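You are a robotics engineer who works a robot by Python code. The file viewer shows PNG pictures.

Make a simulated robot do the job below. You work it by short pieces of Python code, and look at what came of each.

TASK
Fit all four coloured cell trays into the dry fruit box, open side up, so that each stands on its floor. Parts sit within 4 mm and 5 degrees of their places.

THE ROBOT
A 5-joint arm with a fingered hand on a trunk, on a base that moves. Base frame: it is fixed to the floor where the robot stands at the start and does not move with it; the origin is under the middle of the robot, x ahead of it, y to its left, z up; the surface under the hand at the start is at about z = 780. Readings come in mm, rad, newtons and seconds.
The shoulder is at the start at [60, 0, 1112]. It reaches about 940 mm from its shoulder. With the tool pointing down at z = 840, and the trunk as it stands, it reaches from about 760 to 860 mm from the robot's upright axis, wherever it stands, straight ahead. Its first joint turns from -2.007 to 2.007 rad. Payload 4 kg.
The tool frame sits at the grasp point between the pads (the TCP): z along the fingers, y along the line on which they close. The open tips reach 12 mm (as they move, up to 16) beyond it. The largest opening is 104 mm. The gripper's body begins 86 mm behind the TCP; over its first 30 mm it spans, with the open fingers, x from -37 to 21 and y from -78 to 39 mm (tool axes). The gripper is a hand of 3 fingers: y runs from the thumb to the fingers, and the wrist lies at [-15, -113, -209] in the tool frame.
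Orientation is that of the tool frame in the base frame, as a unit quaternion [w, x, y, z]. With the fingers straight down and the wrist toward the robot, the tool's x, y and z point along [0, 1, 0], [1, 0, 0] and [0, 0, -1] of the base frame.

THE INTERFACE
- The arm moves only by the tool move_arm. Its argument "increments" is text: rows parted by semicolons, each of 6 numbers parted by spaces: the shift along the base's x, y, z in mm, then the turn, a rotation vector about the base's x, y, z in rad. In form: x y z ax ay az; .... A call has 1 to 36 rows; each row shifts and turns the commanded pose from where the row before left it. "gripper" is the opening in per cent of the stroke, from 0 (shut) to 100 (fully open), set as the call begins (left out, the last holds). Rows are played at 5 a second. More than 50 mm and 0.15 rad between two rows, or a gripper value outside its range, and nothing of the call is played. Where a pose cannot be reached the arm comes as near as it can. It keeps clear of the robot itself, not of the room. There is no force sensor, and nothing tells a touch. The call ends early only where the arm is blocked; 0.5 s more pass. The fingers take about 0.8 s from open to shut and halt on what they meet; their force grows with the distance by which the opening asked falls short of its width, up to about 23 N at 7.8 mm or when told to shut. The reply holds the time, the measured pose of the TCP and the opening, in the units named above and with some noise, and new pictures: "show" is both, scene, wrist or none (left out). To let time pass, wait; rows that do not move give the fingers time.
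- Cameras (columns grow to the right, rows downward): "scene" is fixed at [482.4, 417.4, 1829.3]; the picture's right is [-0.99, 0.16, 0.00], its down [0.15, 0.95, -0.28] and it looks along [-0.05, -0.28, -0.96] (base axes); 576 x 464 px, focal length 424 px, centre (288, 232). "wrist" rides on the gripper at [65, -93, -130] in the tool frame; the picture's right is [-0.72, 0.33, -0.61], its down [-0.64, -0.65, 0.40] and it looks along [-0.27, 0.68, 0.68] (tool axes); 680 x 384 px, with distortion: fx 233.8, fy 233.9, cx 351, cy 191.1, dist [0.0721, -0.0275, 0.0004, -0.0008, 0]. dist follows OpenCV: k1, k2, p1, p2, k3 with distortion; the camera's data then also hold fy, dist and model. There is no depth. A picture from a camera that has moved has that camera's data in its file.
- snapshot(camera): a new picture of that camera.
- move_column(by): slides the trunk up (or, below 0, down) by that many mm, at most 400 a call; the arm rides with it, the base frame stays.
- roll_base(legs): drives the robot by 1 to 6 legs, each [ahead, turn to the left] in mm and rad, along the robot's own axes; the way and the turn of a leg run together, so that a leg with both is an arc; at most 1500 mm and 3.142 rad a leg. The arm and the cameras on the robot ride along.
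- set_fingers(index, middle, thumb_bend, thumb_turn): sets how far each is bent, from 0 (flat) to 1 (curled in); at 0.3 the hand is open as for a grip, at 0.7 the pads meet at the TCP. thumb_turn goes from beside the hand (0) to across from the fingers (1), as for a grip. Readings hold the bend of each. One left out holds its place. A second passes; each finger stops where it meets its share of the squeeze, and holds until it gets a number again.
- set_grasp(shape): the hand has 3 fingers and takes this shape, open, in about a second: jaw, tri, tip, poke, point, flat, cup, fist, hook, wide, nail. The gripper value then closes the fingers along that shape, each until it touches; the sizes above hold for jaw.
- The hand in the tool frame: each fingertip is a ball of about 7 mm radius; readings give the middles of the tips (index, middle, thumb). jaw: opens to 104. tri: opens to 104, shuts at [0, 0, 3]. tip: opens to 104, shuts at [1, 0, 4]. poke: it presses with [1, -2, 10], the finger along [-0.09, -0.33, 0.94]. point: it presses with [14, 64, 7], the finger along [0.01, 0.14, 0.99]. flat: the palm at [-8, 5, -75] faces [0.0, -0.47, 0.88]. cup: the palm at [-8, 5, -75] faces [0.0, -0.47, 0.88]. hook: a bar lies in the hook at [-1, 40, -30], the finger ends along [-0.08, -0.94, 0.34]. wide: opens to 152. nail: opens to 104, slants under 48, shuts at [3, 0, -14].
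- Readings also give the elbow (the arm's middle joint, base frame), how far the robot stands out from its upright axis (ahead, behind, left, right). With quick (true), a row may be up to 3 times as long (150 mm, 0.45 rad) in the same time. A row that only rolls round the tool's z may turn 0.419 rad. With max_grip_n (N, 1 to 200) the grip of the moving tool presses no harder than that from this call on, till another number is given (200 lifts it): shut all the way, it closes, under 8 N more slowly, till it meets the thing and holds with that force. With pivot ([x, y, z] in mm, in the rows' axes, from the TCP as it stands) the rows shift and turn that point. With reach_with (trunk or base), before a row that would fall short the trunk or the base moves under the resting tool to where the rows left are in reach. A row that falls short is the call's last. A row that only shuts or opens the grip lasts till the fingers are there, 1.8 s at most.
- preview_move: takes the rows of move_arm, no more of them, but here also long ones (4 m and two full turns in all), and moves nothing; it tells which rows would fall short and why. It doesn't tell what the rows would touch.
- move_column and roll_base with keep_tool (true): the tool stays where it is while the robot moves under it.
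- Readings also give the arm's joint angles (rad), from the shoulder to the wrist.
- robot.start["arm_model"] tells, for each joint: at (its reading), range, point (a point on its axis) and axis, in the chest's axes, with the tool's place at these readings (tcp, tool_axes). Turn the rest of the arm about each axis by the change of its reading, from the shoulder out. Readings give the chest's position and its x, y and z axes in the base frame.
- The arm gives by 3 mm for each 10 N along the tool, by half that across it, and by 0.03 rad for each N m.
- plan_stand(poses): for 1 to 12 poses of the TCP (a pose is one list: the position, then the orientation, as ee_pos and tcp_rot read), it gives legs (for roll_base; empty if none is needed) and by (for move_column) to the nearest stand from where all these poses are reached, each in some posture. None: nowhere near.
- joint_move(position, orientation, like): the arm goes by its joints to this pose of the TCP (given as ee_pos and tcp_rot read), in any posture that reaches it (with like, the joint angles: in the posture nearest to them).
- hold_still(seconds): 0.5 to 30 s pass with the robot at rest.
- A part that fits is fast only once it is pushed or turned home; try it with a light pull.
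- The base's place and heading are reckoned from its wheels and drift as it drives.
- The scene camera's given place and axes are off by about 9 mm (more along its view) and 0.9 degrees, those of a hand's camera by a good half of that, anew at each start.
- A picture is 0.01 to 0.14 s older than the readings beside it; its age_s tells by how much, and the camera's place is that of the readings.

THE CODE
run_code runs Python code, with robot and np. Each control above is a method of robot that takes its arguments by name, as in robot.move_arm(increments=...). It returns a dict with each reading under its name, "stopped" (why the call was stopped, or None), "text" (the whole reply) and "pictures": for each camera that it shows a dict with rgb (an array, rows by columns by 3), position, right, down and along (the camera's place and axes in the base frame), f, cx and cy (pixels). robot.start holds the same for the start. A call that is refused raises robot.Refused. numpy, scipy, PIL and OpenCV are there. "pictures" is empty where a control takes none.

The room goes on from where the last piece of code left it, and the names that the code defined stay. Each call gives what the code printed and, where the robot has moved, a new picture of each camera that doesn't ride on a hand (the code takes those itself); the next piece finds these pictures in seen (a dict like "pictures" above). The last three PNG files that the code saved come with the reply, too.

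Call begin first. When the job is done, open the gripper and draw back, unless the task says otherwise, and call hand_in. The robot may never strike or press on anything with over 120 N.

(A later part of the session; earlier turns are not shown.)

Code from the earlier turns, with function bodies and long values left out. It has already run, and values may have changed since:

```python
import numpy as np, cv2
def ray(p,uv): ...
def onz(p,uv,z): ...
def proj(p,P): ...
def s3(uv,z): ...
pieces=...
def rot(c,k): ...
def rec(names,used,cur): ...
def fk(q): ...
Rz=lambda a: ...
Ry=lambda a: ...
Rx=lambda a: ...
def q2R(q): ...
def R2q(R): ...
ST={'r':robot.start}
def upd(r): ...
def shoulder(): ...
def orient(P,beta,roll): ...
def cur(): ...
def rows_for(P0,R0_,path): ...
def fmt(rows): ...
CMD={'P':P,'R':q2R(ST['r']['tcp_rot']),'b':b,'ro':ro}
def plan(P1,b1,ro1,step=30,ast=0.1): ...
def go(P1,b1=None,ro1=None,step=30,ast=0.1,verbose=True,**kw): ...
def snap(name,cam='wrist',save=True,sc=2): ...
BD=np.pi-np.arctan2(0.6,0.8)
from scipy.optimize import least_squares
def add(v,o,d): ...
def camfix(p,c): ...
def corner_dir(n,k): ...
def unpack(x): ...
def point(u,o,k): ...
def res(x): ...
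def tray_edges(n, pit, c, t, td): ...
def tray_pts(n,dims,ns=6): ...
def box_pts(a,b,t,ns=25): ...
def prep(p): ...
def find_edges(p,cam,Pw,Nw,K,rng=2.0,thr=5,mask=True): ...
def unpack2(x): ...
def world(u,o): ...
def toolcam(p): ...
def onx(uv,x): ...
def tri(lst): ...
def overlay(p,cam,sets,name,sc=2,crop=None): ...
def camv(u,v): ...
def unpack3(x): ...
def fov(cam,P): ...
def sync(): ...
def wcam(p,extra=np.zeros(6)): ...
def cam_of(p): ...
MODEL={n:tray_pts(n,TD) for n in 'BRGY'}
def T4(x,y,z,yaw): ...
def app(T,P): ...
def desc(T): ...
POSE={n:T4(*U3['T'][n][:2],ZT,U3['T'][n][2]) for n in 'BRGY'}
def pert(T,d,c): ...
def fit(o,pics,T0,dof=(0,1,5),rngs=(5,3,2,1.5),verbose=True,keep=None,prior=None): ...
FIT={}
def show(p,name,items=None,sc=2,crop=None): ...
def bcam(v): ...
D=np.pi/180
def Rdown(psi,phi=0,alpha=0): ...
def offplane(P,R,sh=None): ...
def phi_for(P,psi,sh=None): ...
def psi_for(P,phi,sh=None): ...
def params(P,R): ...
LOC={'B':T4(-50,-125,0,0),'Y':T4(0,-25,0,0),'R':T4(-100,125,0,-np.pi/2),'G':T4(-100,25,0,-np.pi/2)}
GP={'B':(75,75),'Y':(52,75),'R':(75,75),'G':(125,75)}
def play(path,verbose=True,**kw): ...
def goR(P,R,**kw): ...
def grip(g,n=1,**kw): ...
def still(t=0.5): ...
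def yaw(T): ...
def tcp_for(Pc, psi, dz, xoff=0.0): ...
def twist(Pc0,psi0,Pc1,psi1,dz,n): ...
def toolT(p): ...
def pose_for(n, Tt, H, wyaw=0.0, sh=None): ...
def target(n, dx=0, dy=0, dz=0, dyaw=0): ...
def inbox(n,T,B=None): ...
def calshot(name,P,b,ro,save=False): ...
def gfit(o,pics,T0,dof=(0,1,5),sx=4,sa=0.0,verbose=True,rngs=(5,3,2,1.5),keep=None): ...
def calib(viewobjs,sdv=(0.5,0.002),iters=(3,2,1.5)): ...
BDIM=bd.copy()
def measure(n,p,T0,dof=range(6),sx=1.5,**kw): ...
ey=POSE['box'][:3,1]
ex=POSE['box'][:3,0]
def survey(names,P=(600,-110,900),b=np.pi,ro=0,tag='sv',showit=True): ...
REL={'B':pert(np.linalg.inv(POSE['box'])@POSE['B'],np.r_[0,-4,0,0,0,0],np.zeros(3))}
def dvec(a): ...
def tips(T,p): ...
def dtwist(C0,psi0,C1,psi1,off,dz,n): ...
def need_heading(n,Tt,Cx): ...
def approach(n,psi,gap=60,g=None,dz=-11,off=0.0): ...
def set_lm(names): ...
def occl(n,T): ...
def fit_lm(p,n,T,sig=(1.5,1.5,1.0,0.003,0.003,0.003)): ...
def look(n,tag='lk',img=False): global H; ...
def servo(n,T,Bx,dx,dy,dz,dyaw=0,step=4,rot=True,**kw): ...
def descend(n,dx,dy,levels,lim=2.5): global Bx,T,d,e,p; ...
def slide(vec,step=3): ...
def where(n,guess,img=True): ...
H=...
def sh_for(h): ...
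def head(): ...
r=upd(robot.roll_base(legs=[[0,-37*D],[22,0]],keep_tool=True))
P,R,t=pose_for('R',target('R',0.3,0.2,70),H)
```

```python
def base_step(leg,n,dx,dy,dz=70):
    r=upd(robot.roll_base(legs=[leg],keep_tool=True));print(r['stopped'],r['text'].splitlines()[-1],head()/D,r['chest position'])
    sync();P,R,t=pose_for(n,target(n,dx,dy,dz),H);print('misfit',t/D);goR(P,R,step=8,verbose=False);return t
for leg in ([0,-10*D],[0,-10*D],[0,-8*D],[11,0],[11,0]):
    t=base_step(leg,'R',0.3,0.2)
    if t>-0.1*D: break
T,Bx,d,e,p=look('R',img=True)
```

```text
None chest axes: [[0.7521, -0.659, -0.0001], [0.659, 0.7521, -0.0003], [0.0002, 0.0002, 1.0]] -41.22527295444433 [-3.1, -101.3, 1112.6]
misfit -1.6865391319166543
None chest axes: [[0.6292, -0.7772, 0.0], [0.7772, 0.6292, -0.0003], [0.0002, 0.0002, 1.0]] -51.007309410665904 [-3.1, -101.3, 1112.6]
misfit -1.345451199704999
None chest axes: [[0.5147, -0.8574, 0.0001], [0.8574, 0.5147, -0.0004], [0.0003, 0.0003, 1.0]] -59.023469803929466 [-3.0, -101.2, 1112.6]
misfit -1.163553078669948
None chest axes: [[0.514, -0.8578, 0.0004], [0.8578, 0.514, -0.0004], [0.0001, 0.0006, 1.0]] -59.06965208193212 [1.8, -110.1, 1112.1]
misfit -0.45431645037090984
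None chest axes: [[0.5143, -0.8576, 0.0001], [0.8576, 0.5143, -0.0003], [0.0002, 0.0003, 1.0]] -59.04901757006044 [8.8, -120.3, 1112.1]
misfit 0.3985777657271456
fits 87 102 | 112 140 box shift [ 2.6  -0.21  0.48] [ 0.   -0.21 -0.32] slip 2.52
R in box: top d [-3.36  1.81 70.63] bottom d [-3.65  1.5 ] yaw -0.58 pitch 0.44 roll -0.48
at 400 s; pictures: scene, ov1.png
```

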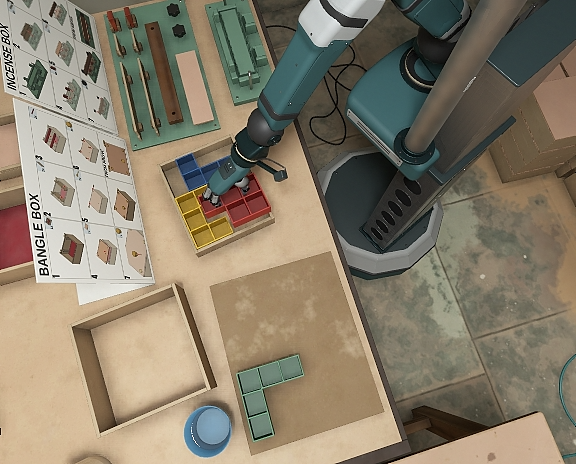

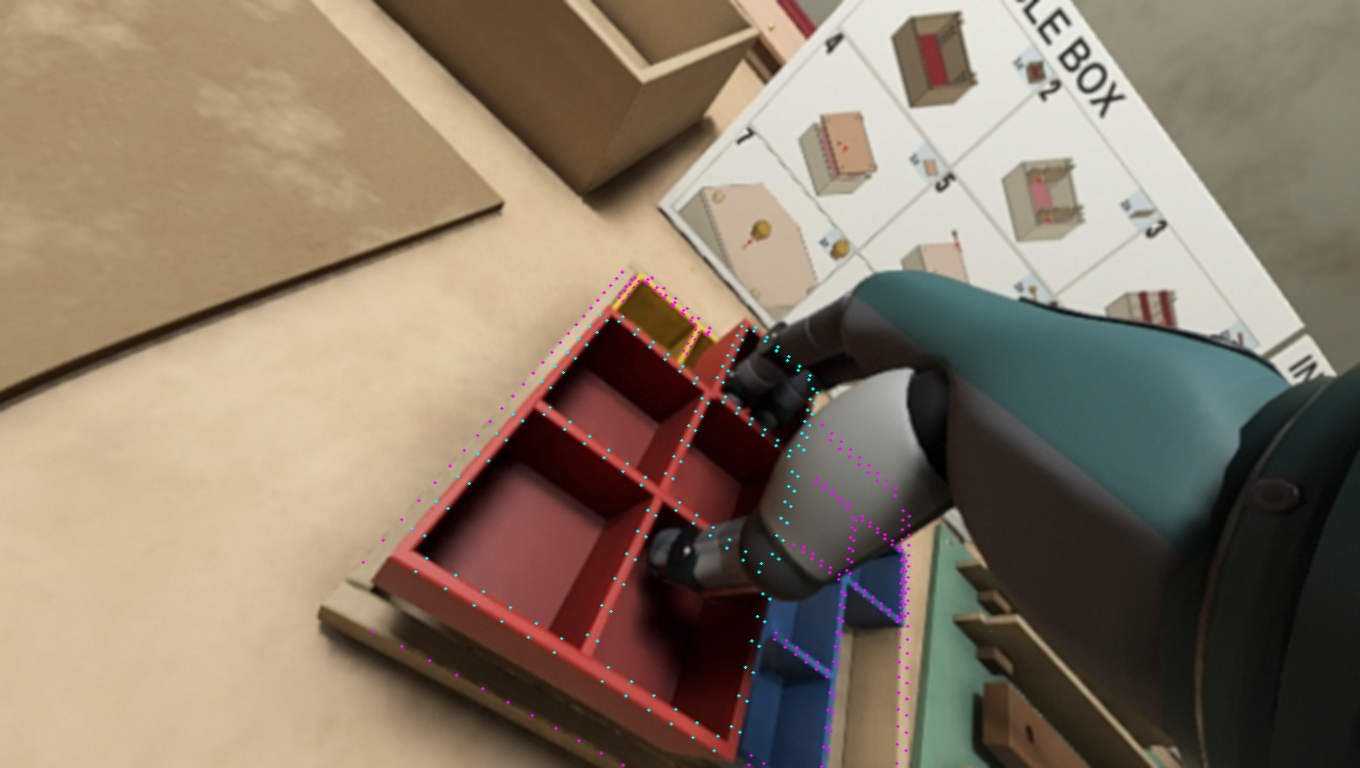

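```python
servo('R',T,Bx,0.3,0.2,47,step=6)
T,Bx,d,e,p=look('R')
servo('R',T,Bx,0.3,0.2,44,step=3,rot=max(abs(e[0]),abs(e[1]))>0.35)
T,Bx,d,e,p=look('R',img=True)
```

```text
misfit roll -0.96
fits 85 102 | 153 194 box shift [ 2.86 -1.36  0.96] [ 0.19 -0.23 -0.32] slip 2.32
R in box: top d [ 1.22  0.7  46.73] bottom d [ 1.29 -0.  ] yaw 1.05 pitch -0.08 roll -1.06
misfit roll -0.33
fits 90 101 | 142 192 box shift [ 3.9  -0.78  0.4 ] [ 0.17 -0.24 -0.36] slip 1.58
R in box: top d [ 0.1  -0.33 43.79] bottom d [-0.02 -0.59] yaw -0.00 pitch 0.19 roll -0.39
at 403 s; pictures: scene, ov1.png
```

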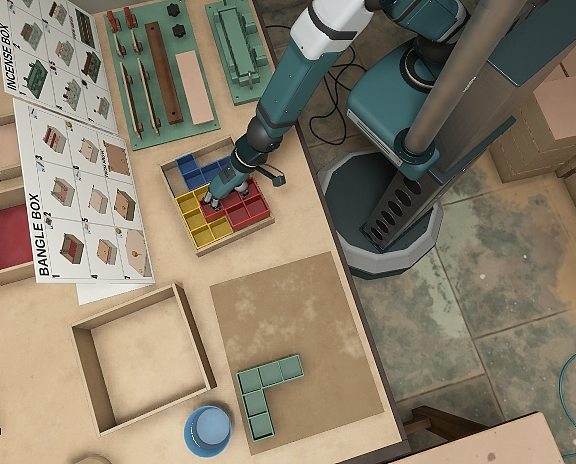

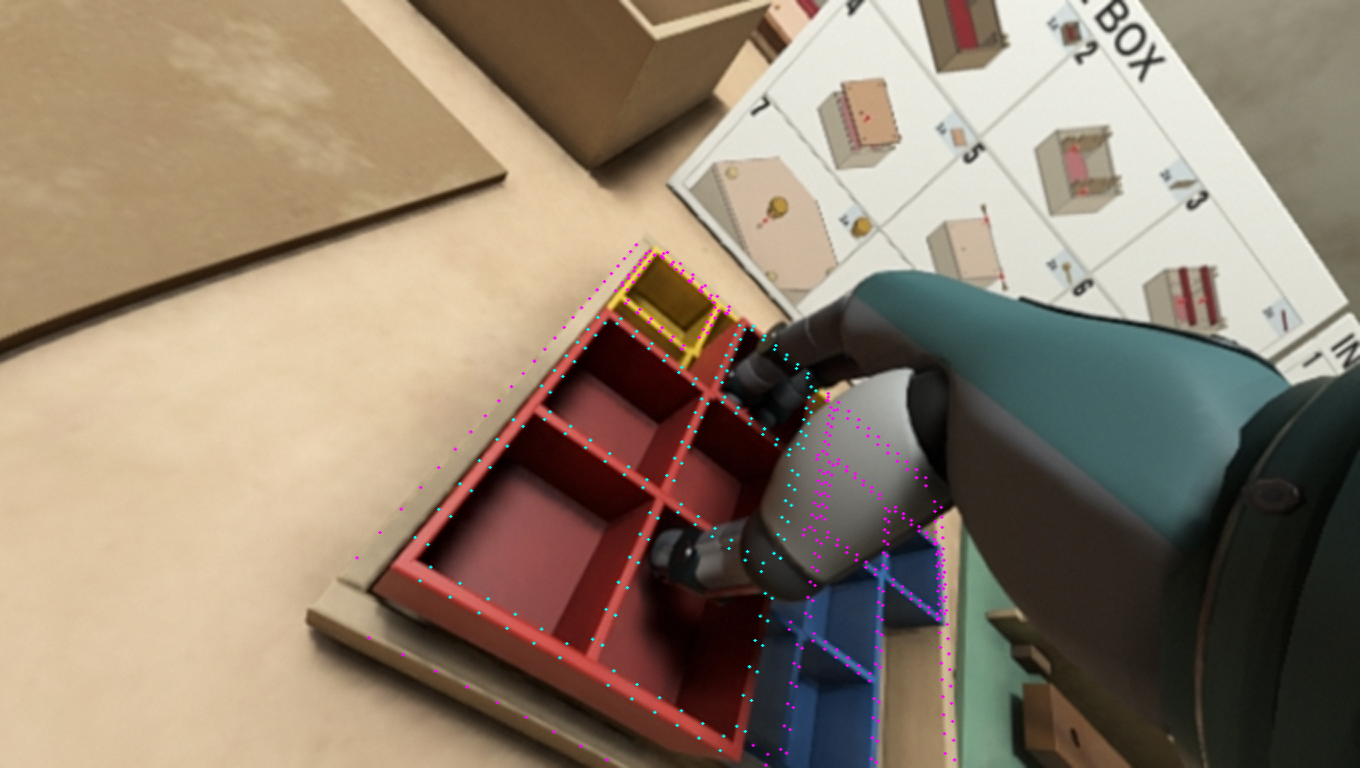

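```python
descend('R',0.3,0.2,[38,33,26])
```

```text
misfit roll 0.06
fits 87 103 | 136 187 box shift [ 3.46 -0.91 -0.2 ] [ 0.15 -0.12 -0.44] slip 1.62
R in box: top d [ 1.2   0.81 38.72] bottom d [1.12 0.58] yaw -0.29 pitch 0.11 roll -0.36
misfit roll -0.02
fits 77 101 | 153 201 box shift [ 3.03 -1.46  1.43] [ 0.15 -0.25 -0.16] slip 1.61
R in box: top d [ 0.52  0.37 32.95] bottom d [0.43 0.2 ] yaw -0.34 pitch 0.13 roll -0.26
misfit roll 0.00
fits 78 102 | 159 200 box shift [ 3.3  -1.02 -0.31] [ 0.2  -0.16 -0.33] slip 1.83
R in box: top d [-0.04  0.8  26.61] bottom d [-0.17  0.26] yaw -0.36 pitch 0.20 roll -0.82
at 407 s; pictures: scene, ov1.png
```

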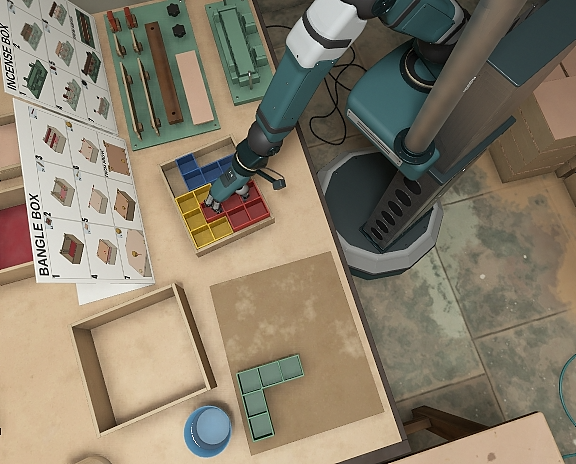

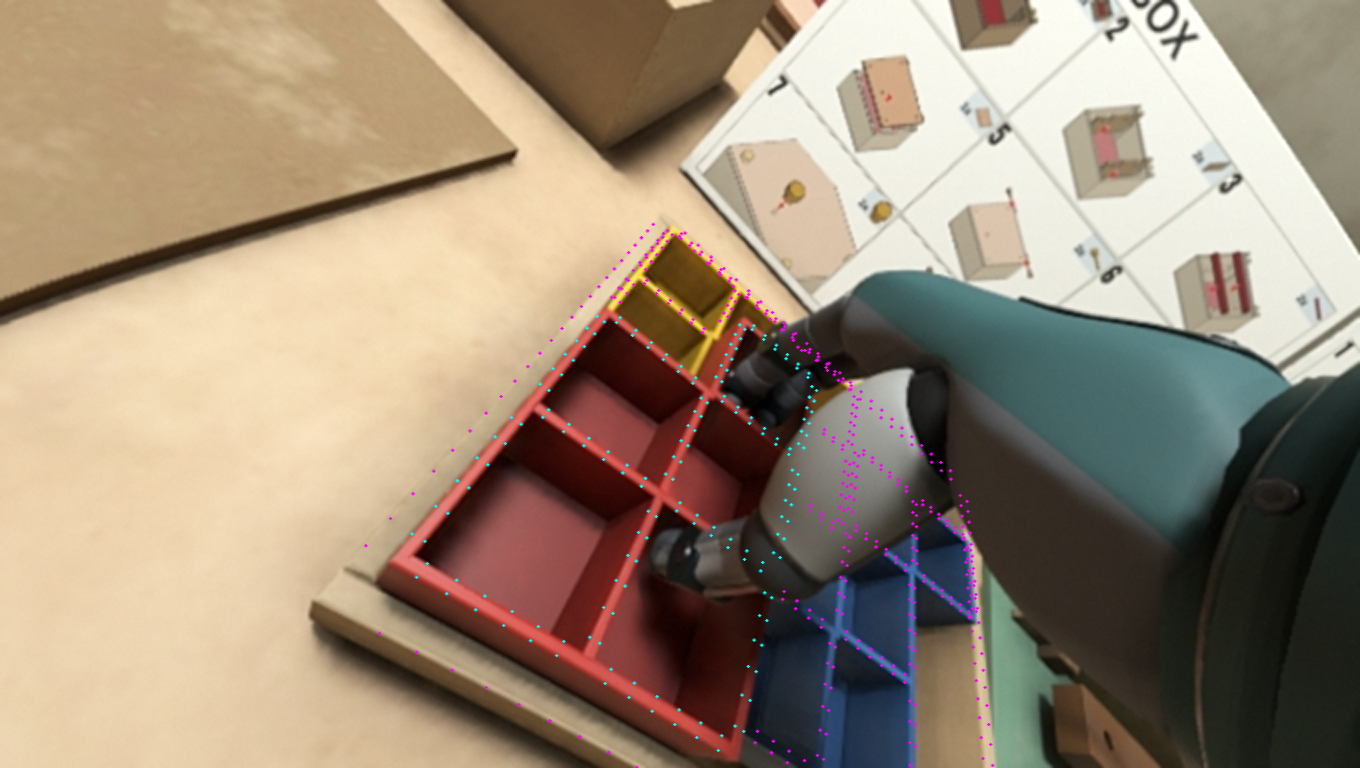

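```python
ok=descend('R',0.3,0.2,[17,8,3.3])
if ok:
    grip(60,n=2,max_grip_n=14)
    go(CMD['P']+[0,0,50],step=8);grip(25)
    REL['R']=pert(LOC['R'],np.r_[0.3,0.2,3.3,0,0,0],np.zeros(3))
    p,out=survey(['B','Y','R'],P=(580,-100,910))
```

```text
misfit roll -0.00
fits 81 100 | 160 205 box shift [ 2.95 -1.71  1.01] [ 0.1  -0.15 -0.37] slip 2.49
R in box: top d [-0.09  0.04 16.47] bottom d [-0.31 -0.92] yaw -0.34 pitch 0.34 roll -1.45
misfit roll 0.08
fits 74 98 | 160 205 box shift [ 3.64 -0.46  0.16] [ 0.17 -0.05 -0.33] slip 3.72
R in box: top d [0.42 0.67 7.56] bottom d [0.25 0.34] yaw -0.34 pitch 0.26 roll -0.50
misfit roll 0.01
fits 55 72 | 167 205 box shift [4.07 0.8  0.56] [ 0.13 -0.02 -0.52] slip 3.49
R in box: top d [-1.8   0.33  2.25] bottom d [-2.28 -0.26] yaw -0.11 pitch 0.73 roll -0.89
caught? rise 3.518004878218676
at 412 s; pictures: scene, ov1.png
```

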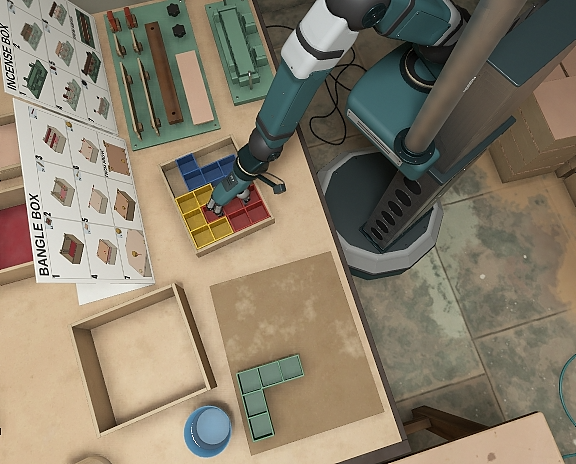

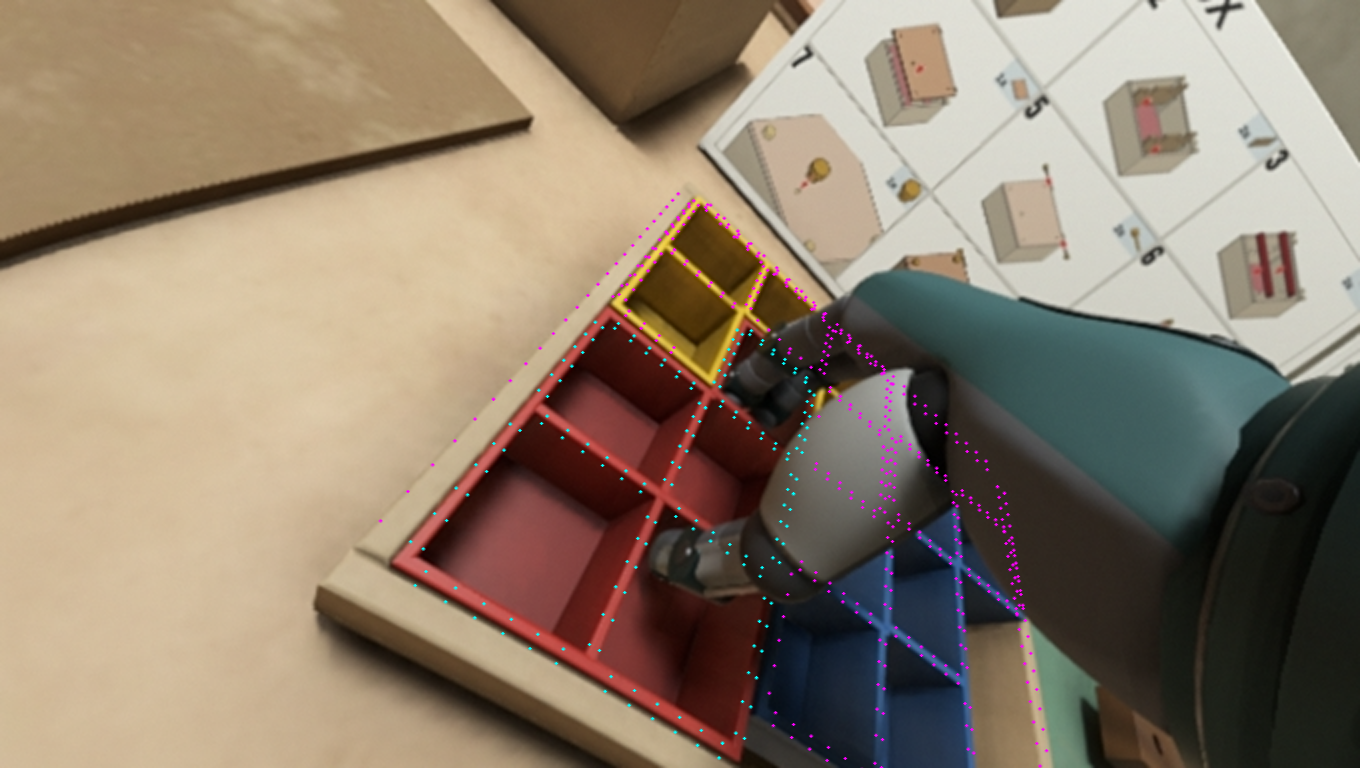

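```python
grip(60,n=2,max_grip_n=14)
go(CMD['P']+[0,0,50],step=8);grip(25)
REL['R']=pert(LOC['R'],np.r_[0.3,0.2,3.3,0,0,0],np.zeros(3))
p,out=survey(['B','Y','R'],P=(580,-100,910))
for n in 'BYR': inbox(n,fit(n,p,out[n],dof=range(6),rngs=(1.5,),verbose=False),out['box'])
```

```text
gap 62.4 [[5.9, 37.7, 4.9], [-11.3, 38.3, 4.0], [-0.6, -38.8, 2.9]] [549.8, 23.2, 813.3]
t 414.9 at [550.7, 21.8, 865.4] err [-1.54 -2.06  1.21] [-0.32  0.23  0.12] gap 62.5 q [-1.36, 0.623, 0.0, 2.019, 0.0, -0.155, 0.068] chest [8.8, -120.4, 1112.1]
gap 26.4 [[6.4, 18.3, 2.3], [-10.5, 18.8, 3.0], [-0.2, -17.2, 1.3]] [550.9, 22.1, 865.6]
box xyz [589.2  -22.55 820.51] yaw 16.55 pitch 0.00 roll 0.00 n 105 inl 83 med 0.21
B xyz [ 539.2  -169.47  823.71] yaw 16.16 pitch 0.00 roll 0.00 n 160 inl 148 med 0.07
B in box: top d [-39.28  -2.1    3.19] bottom d [-39.28  -2.1 ] yaw -0.39 pitch 0.00 roll 0.00
Y xyz [597.47 -47.18 823.48] yaw 16.39 pitch 0.00 roll 0.00 n 181 inl 167 med 0.12
Y in box: top d [ 1.12 -1.19  2.97] bottom d [ 1.12 -1.19] yaw -0.17 pitch 0.00 roll 0.00
R xyz [457.87  68.64 823.7 ] yaw -73.56 pitch 0.00 roll 0.00 n 180 inl 138 med 0.16
R in box: top d [-0.06 -0.32  3.19] bottom d [-0.06 -0.32] yaw -0.11 pitch 0.00 roll 0.00
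B in box: top d [-39.24  -2.11   3.19] bottom d [-39.34  -1.94] yaw -0.41 pitch 0.15 roll 0.26
Y in box: top d [ 1.08 -1.2   3.08] bottom d [ 0.9  -1.39] yaw -0.22 pitch 0.28 roll -0.29
R in box: top d [-0.01 -0.31  3.14] bottom d [-0.12 -0.31] yaw -0.07 pitch 0.16 roll -0.00
at 419 s; pictures: scene, ov1.png
```

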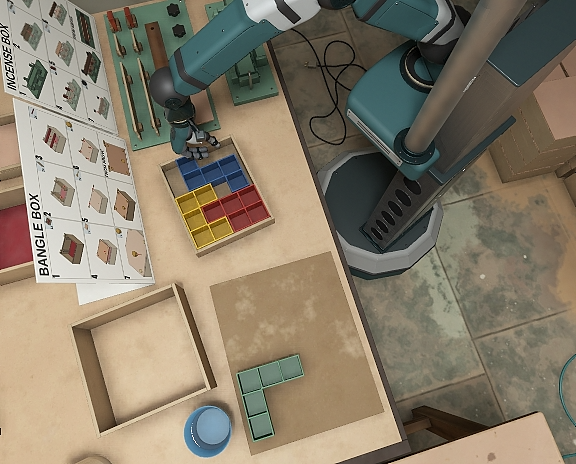

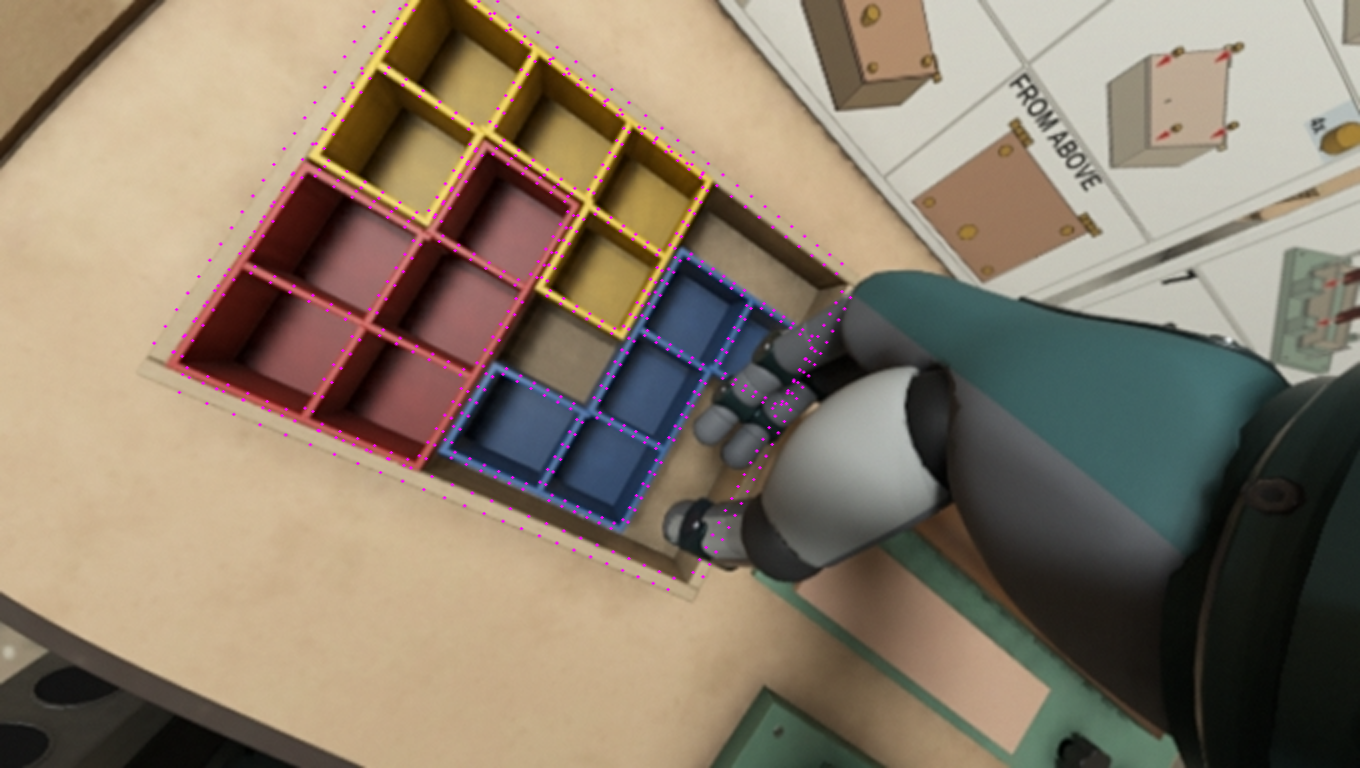

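```python
def box_model_free(names):
    P,N,K=box_pts(*BDIM,ns=40);keep=np.ones(len(P),bool)
    for n in names:
        Q=app(np.linalg.inv(REL[n]),P)
        for i,j in pieces[n]:
            dd=np.maximum(np.abs(Q[:,:2]-[i*50+25,j*50+25])-25,0);keep&=~((np.linalg.norm(dd,axis=1)<6)&K)
    return P[keep],N[keep],K[keep]
MODEL['box']=box_model_free('BYR')
Bx=gfit('box',p,POSE['box'],dof=(0,1,2,5),sx=1.5)
for n in 'BYR': inbox(n,out[n],Bx);REL[n]=np.linalg.inv(Bx)@out[n]
POSE['B']=POSE['box']@REL['B'];psi=yaw(POSE['box'])
go([580,-90,910],BD,0,verbose=False)
Cx,T=approach('B',psi,gap=64)
grip(0,n=5,max_grip_n=4)
play(twist(Cx,psi,Cx+ex*36+ey*0.8,psi,-11,12))
REL0=dict(REL);set_lm(['Y','R'])
T,Bx,d,e=where('B',pert(T,np.r_[ex*36+ey*0.8,0,0,0],np.zeros(3)))
```

```text
box xyz [585.78 -19.62 812.29] yaw 16.18 pitch 0.00 roll 0.00 n 135 inl 109 med 0.14
B in box: top d [-36.47  -5.96  11.42] bottom d [-36.47  -5.96] yaw -0.02 pitch 0.00 roll 0.00
Y in box: top d [ 3.28 -4.47 11.2 ] bottom d [ 3.28 -4.47] yaw 0.20 pitch 0.00 roll 0.00
R in box: top d [ 2.08 -4.26 11.42] bottom d [ 2.08 -4.26] yaw 0.26 pitch 0.00 roll 0.00
gap 66.0 [[6.2, 40.3, 4.9], [-10.9, 39.3, 4.2], [-0.1, -42.0, 2.4]] [579.0, -92.3, 911.6]
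B xyz [ 540.   -173.12  823.63] yaw 16.01 pitch 0.00 roll 0.00 n 69 inl 60 med 0.16
phi -6.159626295094614 offset seen [-0.74  2.25  0.  ]
[[115.29  80.62  16.42]
 [114.49  63.68  18.94]
 [ 33.07  73.65  19.81]]
t 426.0 at [589.9, -78.6, 816.9] err [-0.95 -1.88  0.81] [-0.17  0.12 -0.09] gap 66.1 q [-1.183, 0.761, 0.0, 1.944, 0.0, -0.215, -0.175] chest [8.8, -120.4, 1112.1]
gap 49.0 [[6.3, 30.4, 4.5], [-11.4, 30.3, 4.0], [-0.6, -33.9, 3.1]] [589.6, -78.2, 815.7]
t 430.7 at [624.8, -66.0, 816.2] err [-0.29 -0.42  0.1 ] [-0.23  0.06  0.07] gap 48.3 chest z 1112.1
fits 69 86 | 94 141 box shift [-2.03  0.61 -1.47] [-0.13 -0.22 -0.54]
B in box: top d [ 0.31 -1.8   4.08] bottom d [ 0.2  -1.68] yaw -0.10 pitch 0.17 roll 0.18
[[105.67762893599723, 80.59644262727164, -12.751462747487722], [105.80123123534003, 63.03779433319053, -10.464851159054206], [41.470956885521844, 73.07284426662628, -10.52464171507097]]
at 431 s; pictures: scene, ov1.png
```

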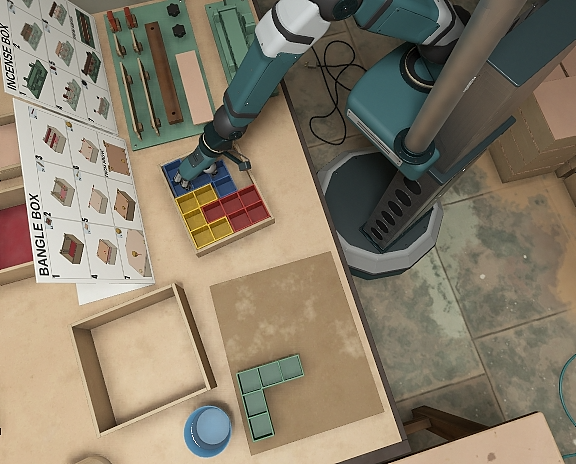

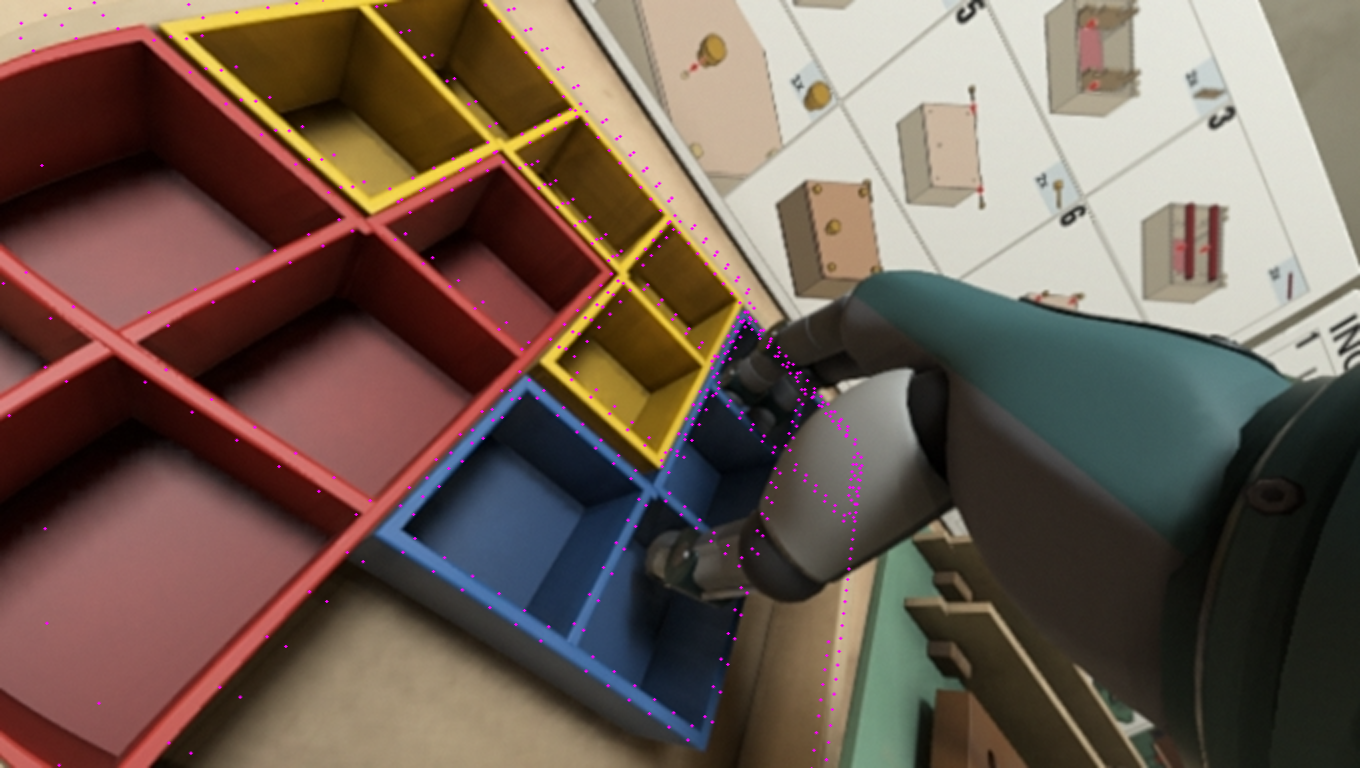

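```python
def relT(n,dx,dy,dz=3.3,dyaw=0): return pert(LOC[n],np.r_[dx,dy,dz,0,0,dyaw*D],app(LOC[n],np.r_[GP[n],0])[0])
Bref=out['B']@np.linalg.inv(relT('B',-39.19,-0.8,3.3,-0.11));print(desc(Bref))
for n in 'YR': inbox(n,out[n],Bref);REL[n]=np.linalg.inv(Bref)@out[n]
set_lm(['Y','R'])
T,Bx,d,e=where('B',T)
```

```text
xyz [589.75 -23.81 820.41] yaw 16.27 pitch 0.00 roll 0.00
Y in box: top d [0.72 0.55 3.08] bottom d [0.72 0.55] yaw 0.12 pitch 0.00 roll 0.00
R in box: top d [-0.48  0.92  3.3 ] bottom d [-0.48  0.92] yaw 0.17 pitch 0.00 roll 0.00
fits 69 86 | 148 197 box shift [1.4  1.74 0.75] [-0.19  0.39 -0.62]
B in box: top d [-3.36 -1.93  1.85] bottom d [-3.07 -1.89] yaw -0.03 pitch -0.43 roll 0.07
[[105.66974826181843, 80.61972195496799, -12.648583731367353], [105.7943755002218, 63.061080905755574, -10.361972142933837], [41.46351549072119, 73.09237571387686, -10.421762698950602]]
at 432 s; pictures: scene, ov1.png
```

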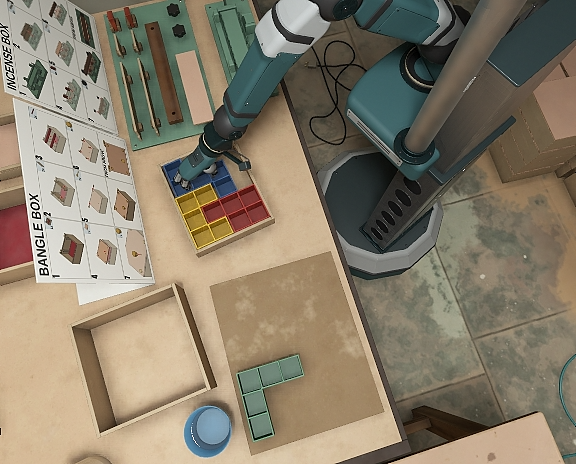

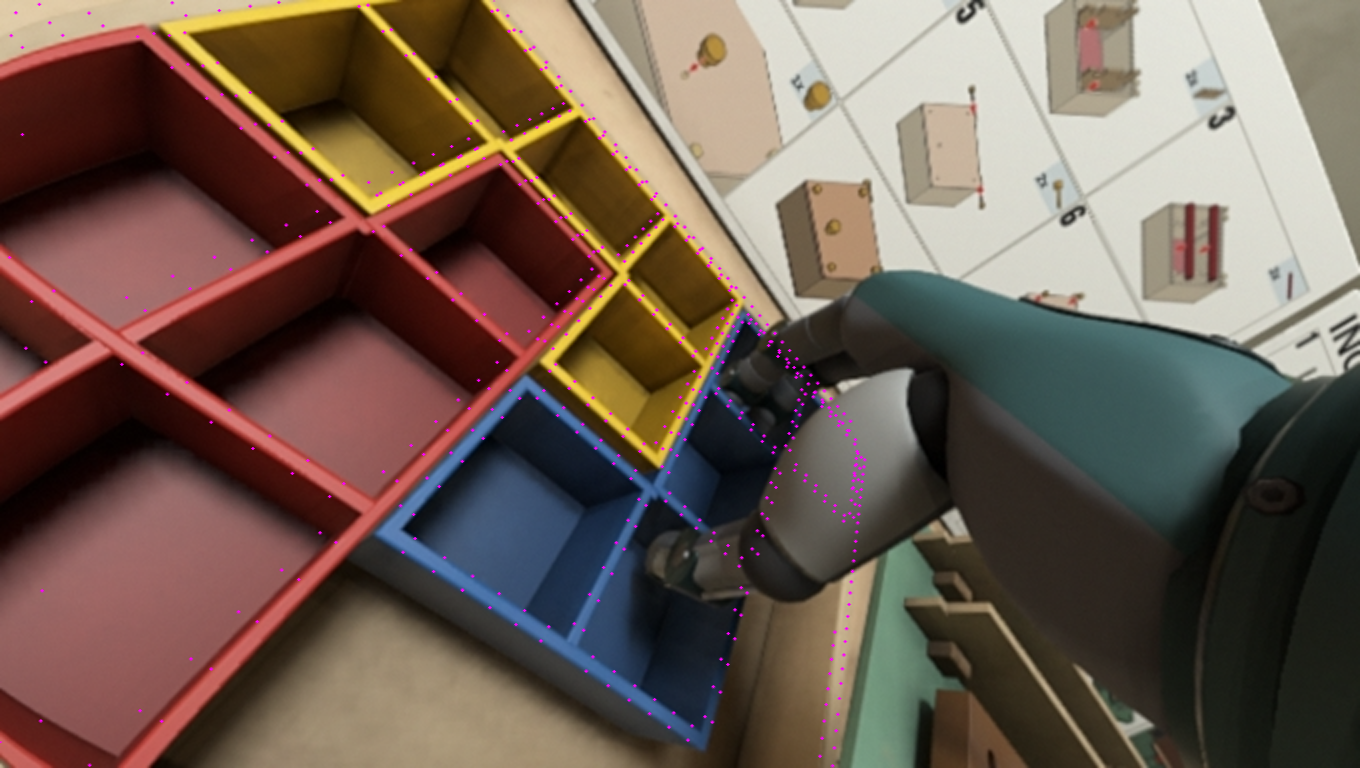

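```python
POSE['box']=T4(588.8,-23.8,820.8,16.4*D)
def fit_lm(p,n,T,sig=(2,2,1.2,0.004,0.004,0.006),rngs=(8,5,3,2,1.5)):
    P,N,K=MODEL['lm'];B0=POSE['box'];cam=cam_of(p);c=p['ee'];best=None;keep=occl(n,T) if n else (lambda p,c,P:np.ones(len(P),bool));sig=np.array(sig)
    for d0,rr in [((0,0,0),rngs),((0,0,0),rngs[2:]),((2,2,0),rngs[1:]),((-2,2,0),rngs[1:]),((2,-2,0),rngs[1:]),((-2,-2,0),rngs[1:])]:
        d=np.r_[d0,0,0,0].astype(float)
        for rng in rr:
            B=pert(B0,d,c);Pw=app(B,P)
            with np.errstate(all='ignore'): ok,e,n2=find_edges(p,cam,Pw,N@B[:3,:3].T,K,rng=rng,thr=6)
            ok&=fov(cam,Pw)&keep(p,cam,Pw);e=e[ok];n2=n2[ok]
            def f(v):
                r=((proj(cam,app(pert(B0,v,c),P[ok]))-e)*n2).sum(1)/(0.2*rng+0.05)
                return np.r_[np.sign(r)*np.sqrt(np.log1p(r*r)),v/sig]
            d=least_squares(f,d,x_scale=sig).x
        r=np.abs(((proj(cam,app(pert(B0,d,c),P[ok]))-e)*n2).sum(1));sc=(r<0.6).sum()-((d/sig)**2).sum()
        if best is None or sc>best[0]: best=(sc,d,(r<0.6).sum(),len(r))
    FIT.update(inl=best[2],n=best[3]);return pert(B0,best[1],c),best[1]
T,Bx,d,e=where('B',T)
```

```text
fits 71 87 | 206 271 box shift [ 1.61 -0.43  0.13] [-0.13  0.16 -0.17]
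B in box: top d [-4.37  0.82  2.8 ] bottom d [-4.25  0.87] yaw -0.10 pitch -0.19 roll 0.08
[[105.66309488957427, 80.6343030831942, -12.617457943890145], [105.78912627140778, 63.075672056418966, -10.330846355456629], [41.4574642767833, 73.10182236941594, -10.390636911473393]]
at 433 s; pictures: scene, ov1.png
```

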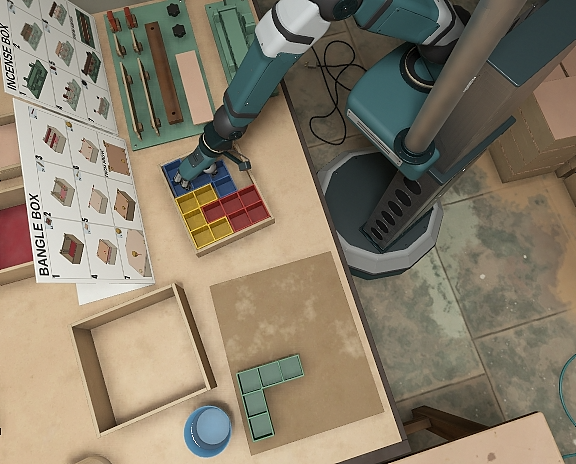

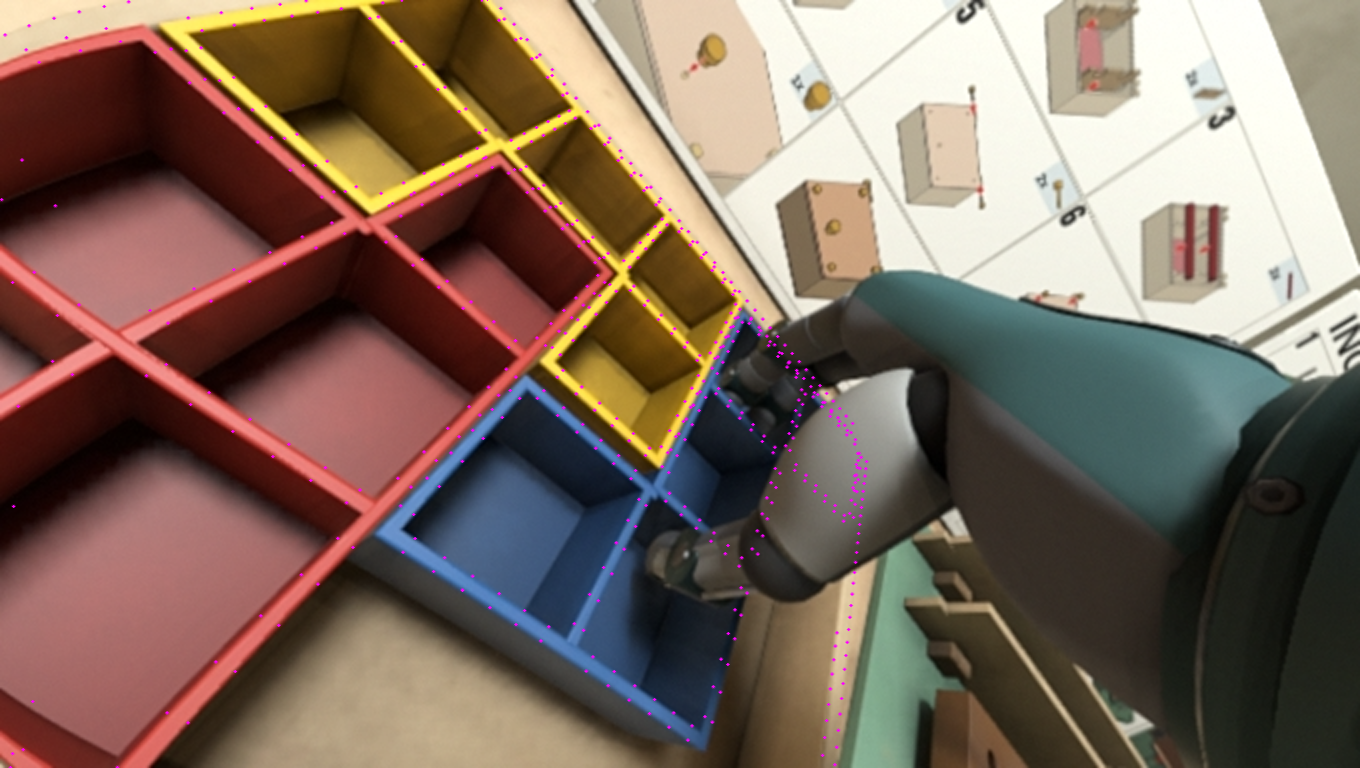

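```python
ex=POSE['box'][:3,0];ey=POSE['box'][:3,1]
slide(ex*5.8+ey*0.9,step=1.5)
T,Bx,d,e=where('B',pert(T,np.r_[ex*5.5+ey*0.8,0,0,0],np.zeros(3)))
```

```text
fits 67 88 | 212 258 box shift [ 0.19 -0.57  0.78] [ 0.12  0.11 -0.1 ]
B in box: top d [0.97 0.92 3.3 ] bottom d [1.01 0.82] yaw -0.02 pitch -0.07 roll -0.15
[[106.3447232367842, 80.01981954720313, -13.43677000244088], [106.47370308077308, 62.454832997786696, -11.199671050971688], [42.14006100186435, 72.46833821076697, -11.246683948120449]]
at 434 s; pictures: scene, ov1.png
```

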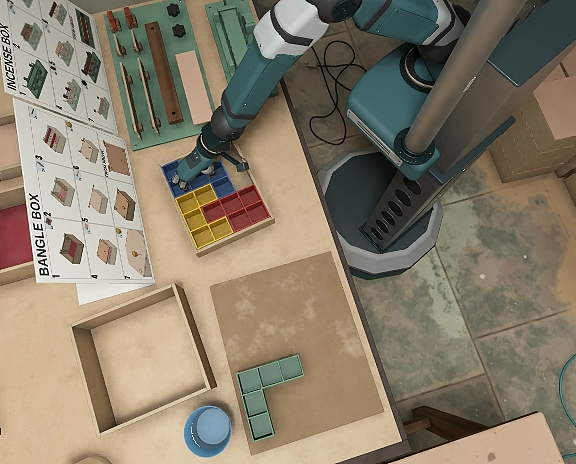

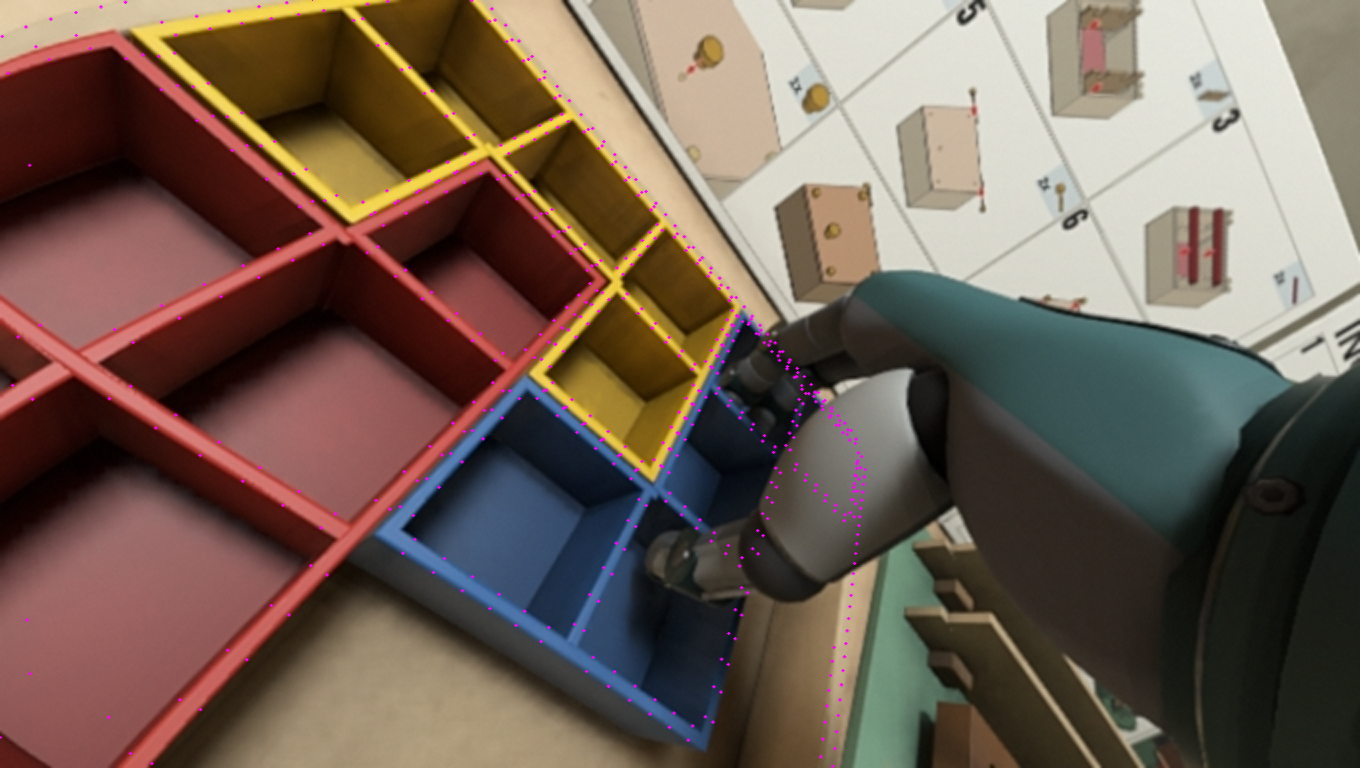

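```python
slide(ex*0.4+ey*1.3,step=1)
grip(62,n=2,max_grip_n=14)
go(CMD['P']+[0,0,50],step=8);grip(25)
REL['B']=relT('B',1.0,1.3)
MODEL['box']=box_model_free('BYR')
def survey2(names,poses):
    acc={n:[] for n in names};set_lm(names);outs=[]
    for i,(P,b,ro) in enumerate(poses):
        go(P,b,ro,verbose=False);still(0.6);p=snap('sv%d'%i,save=False)
        B0,dd=fit_lm(p,None,None);print('lm',desc(B0),FIT)
        Ts={n:fit(n,p,B0@REL[n],dof=(0,1,2,5),rngs=(2,1.5),verbose=False) for n in names}
        Bx=fit('box',p,B0,dof=(0,1,5),rngs=(2,1.5))
        for n in names: inbox(n,Ts[n],Bx);acc[n].append(np.linalg.inv(Bx)@Ts[n])
        show(p,'ov%d'%(i+1),dict(Ts,box=Bx),sc=3,crop=(30,0,530,384));outs.append((p,Bx,Ts))
    return acc,outs
acc,outs=survey2('BYR',[([600,-160,900],np.pi,-0.1),([560,-70,900],np.pi,-1.2)])
```

```text
gap 65.7 [[5.5, 39.7, 4.0], [-11.1, 38.6, 3.9], [-0.1, -40.3, 3.1]] [631.0, -62.2, 816.8]
t 438.0 at [630.3, -61.6, 865.2] err [-0.12  0.13 -0.91] [-0.01 -0.03 -0.16] gap 65.7 q [-1.197, 0.717, 0.0, 1.805, 0.0, -0.033, -0.155] chest [8.8, -120.4, 1112.1]
gap 24.9 [[5.5, 19.7, 3.6], [-11.6, 20.3, 4.1], [-0.5, -22.7, 3.1]] [630.4, -61.6, 865.1]
lm xyz [588.7  -24.84 820.55] yaw 16.32 pitch 0.05 roll -0.27 {'n': 611, 'inl': np.int64(545), 'med': np.float64(0.27946675166231777)}
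box xyz [588.86 -25.33 820.55] yaw 16.29 pitch 0.05 roll -0.27 n 149 inl 135 med 0.14
B in box: top d [0.98 2.01 3.43] bottom d [0.98 2.01] yaw -0.05 pitch 0.00 roll 0.00
Y in box: top d [0.75 1.05 3.23] bottom d [0.75 1.05] yaw -0.02 pitch 0.00 roll 0.00
R in box: top d [-0.54  1.18  3.59] bottom d [-0.54  1.18] yaw 0.20 pitch -0.00 roll -0.00
lm xyz [589.51 -24.78 821.05] yaw 16.45 pitch 0.26 roll 0.30 {'n': 401, 'inl': np.int64(336), 'med': np.float64(0.13897347715908193)}
box xyz [589.31 -24.44 821.05] yaw 16.38 pitch 0.26 roll 0.30 n 141 inl 102 med 0.19
B in box: top d [1.55 1.57 3.03] bottom d [1.55 1.57] yaw -0.00 pitch -0.00 roll 0.00
Y in box: top d [1.31 0.63 2.1 ] bottom d [1.31 0.63] yaw -0.11 pitch -0.00 roll 0.00
R in box: top d [-0.48  0.32  3.13] bottom d [-0.48  0.32] yaw 0.12 pitch -0.00 roll 0.00
at 446 s; pictures: scene, ov1.png, ov2.png
```

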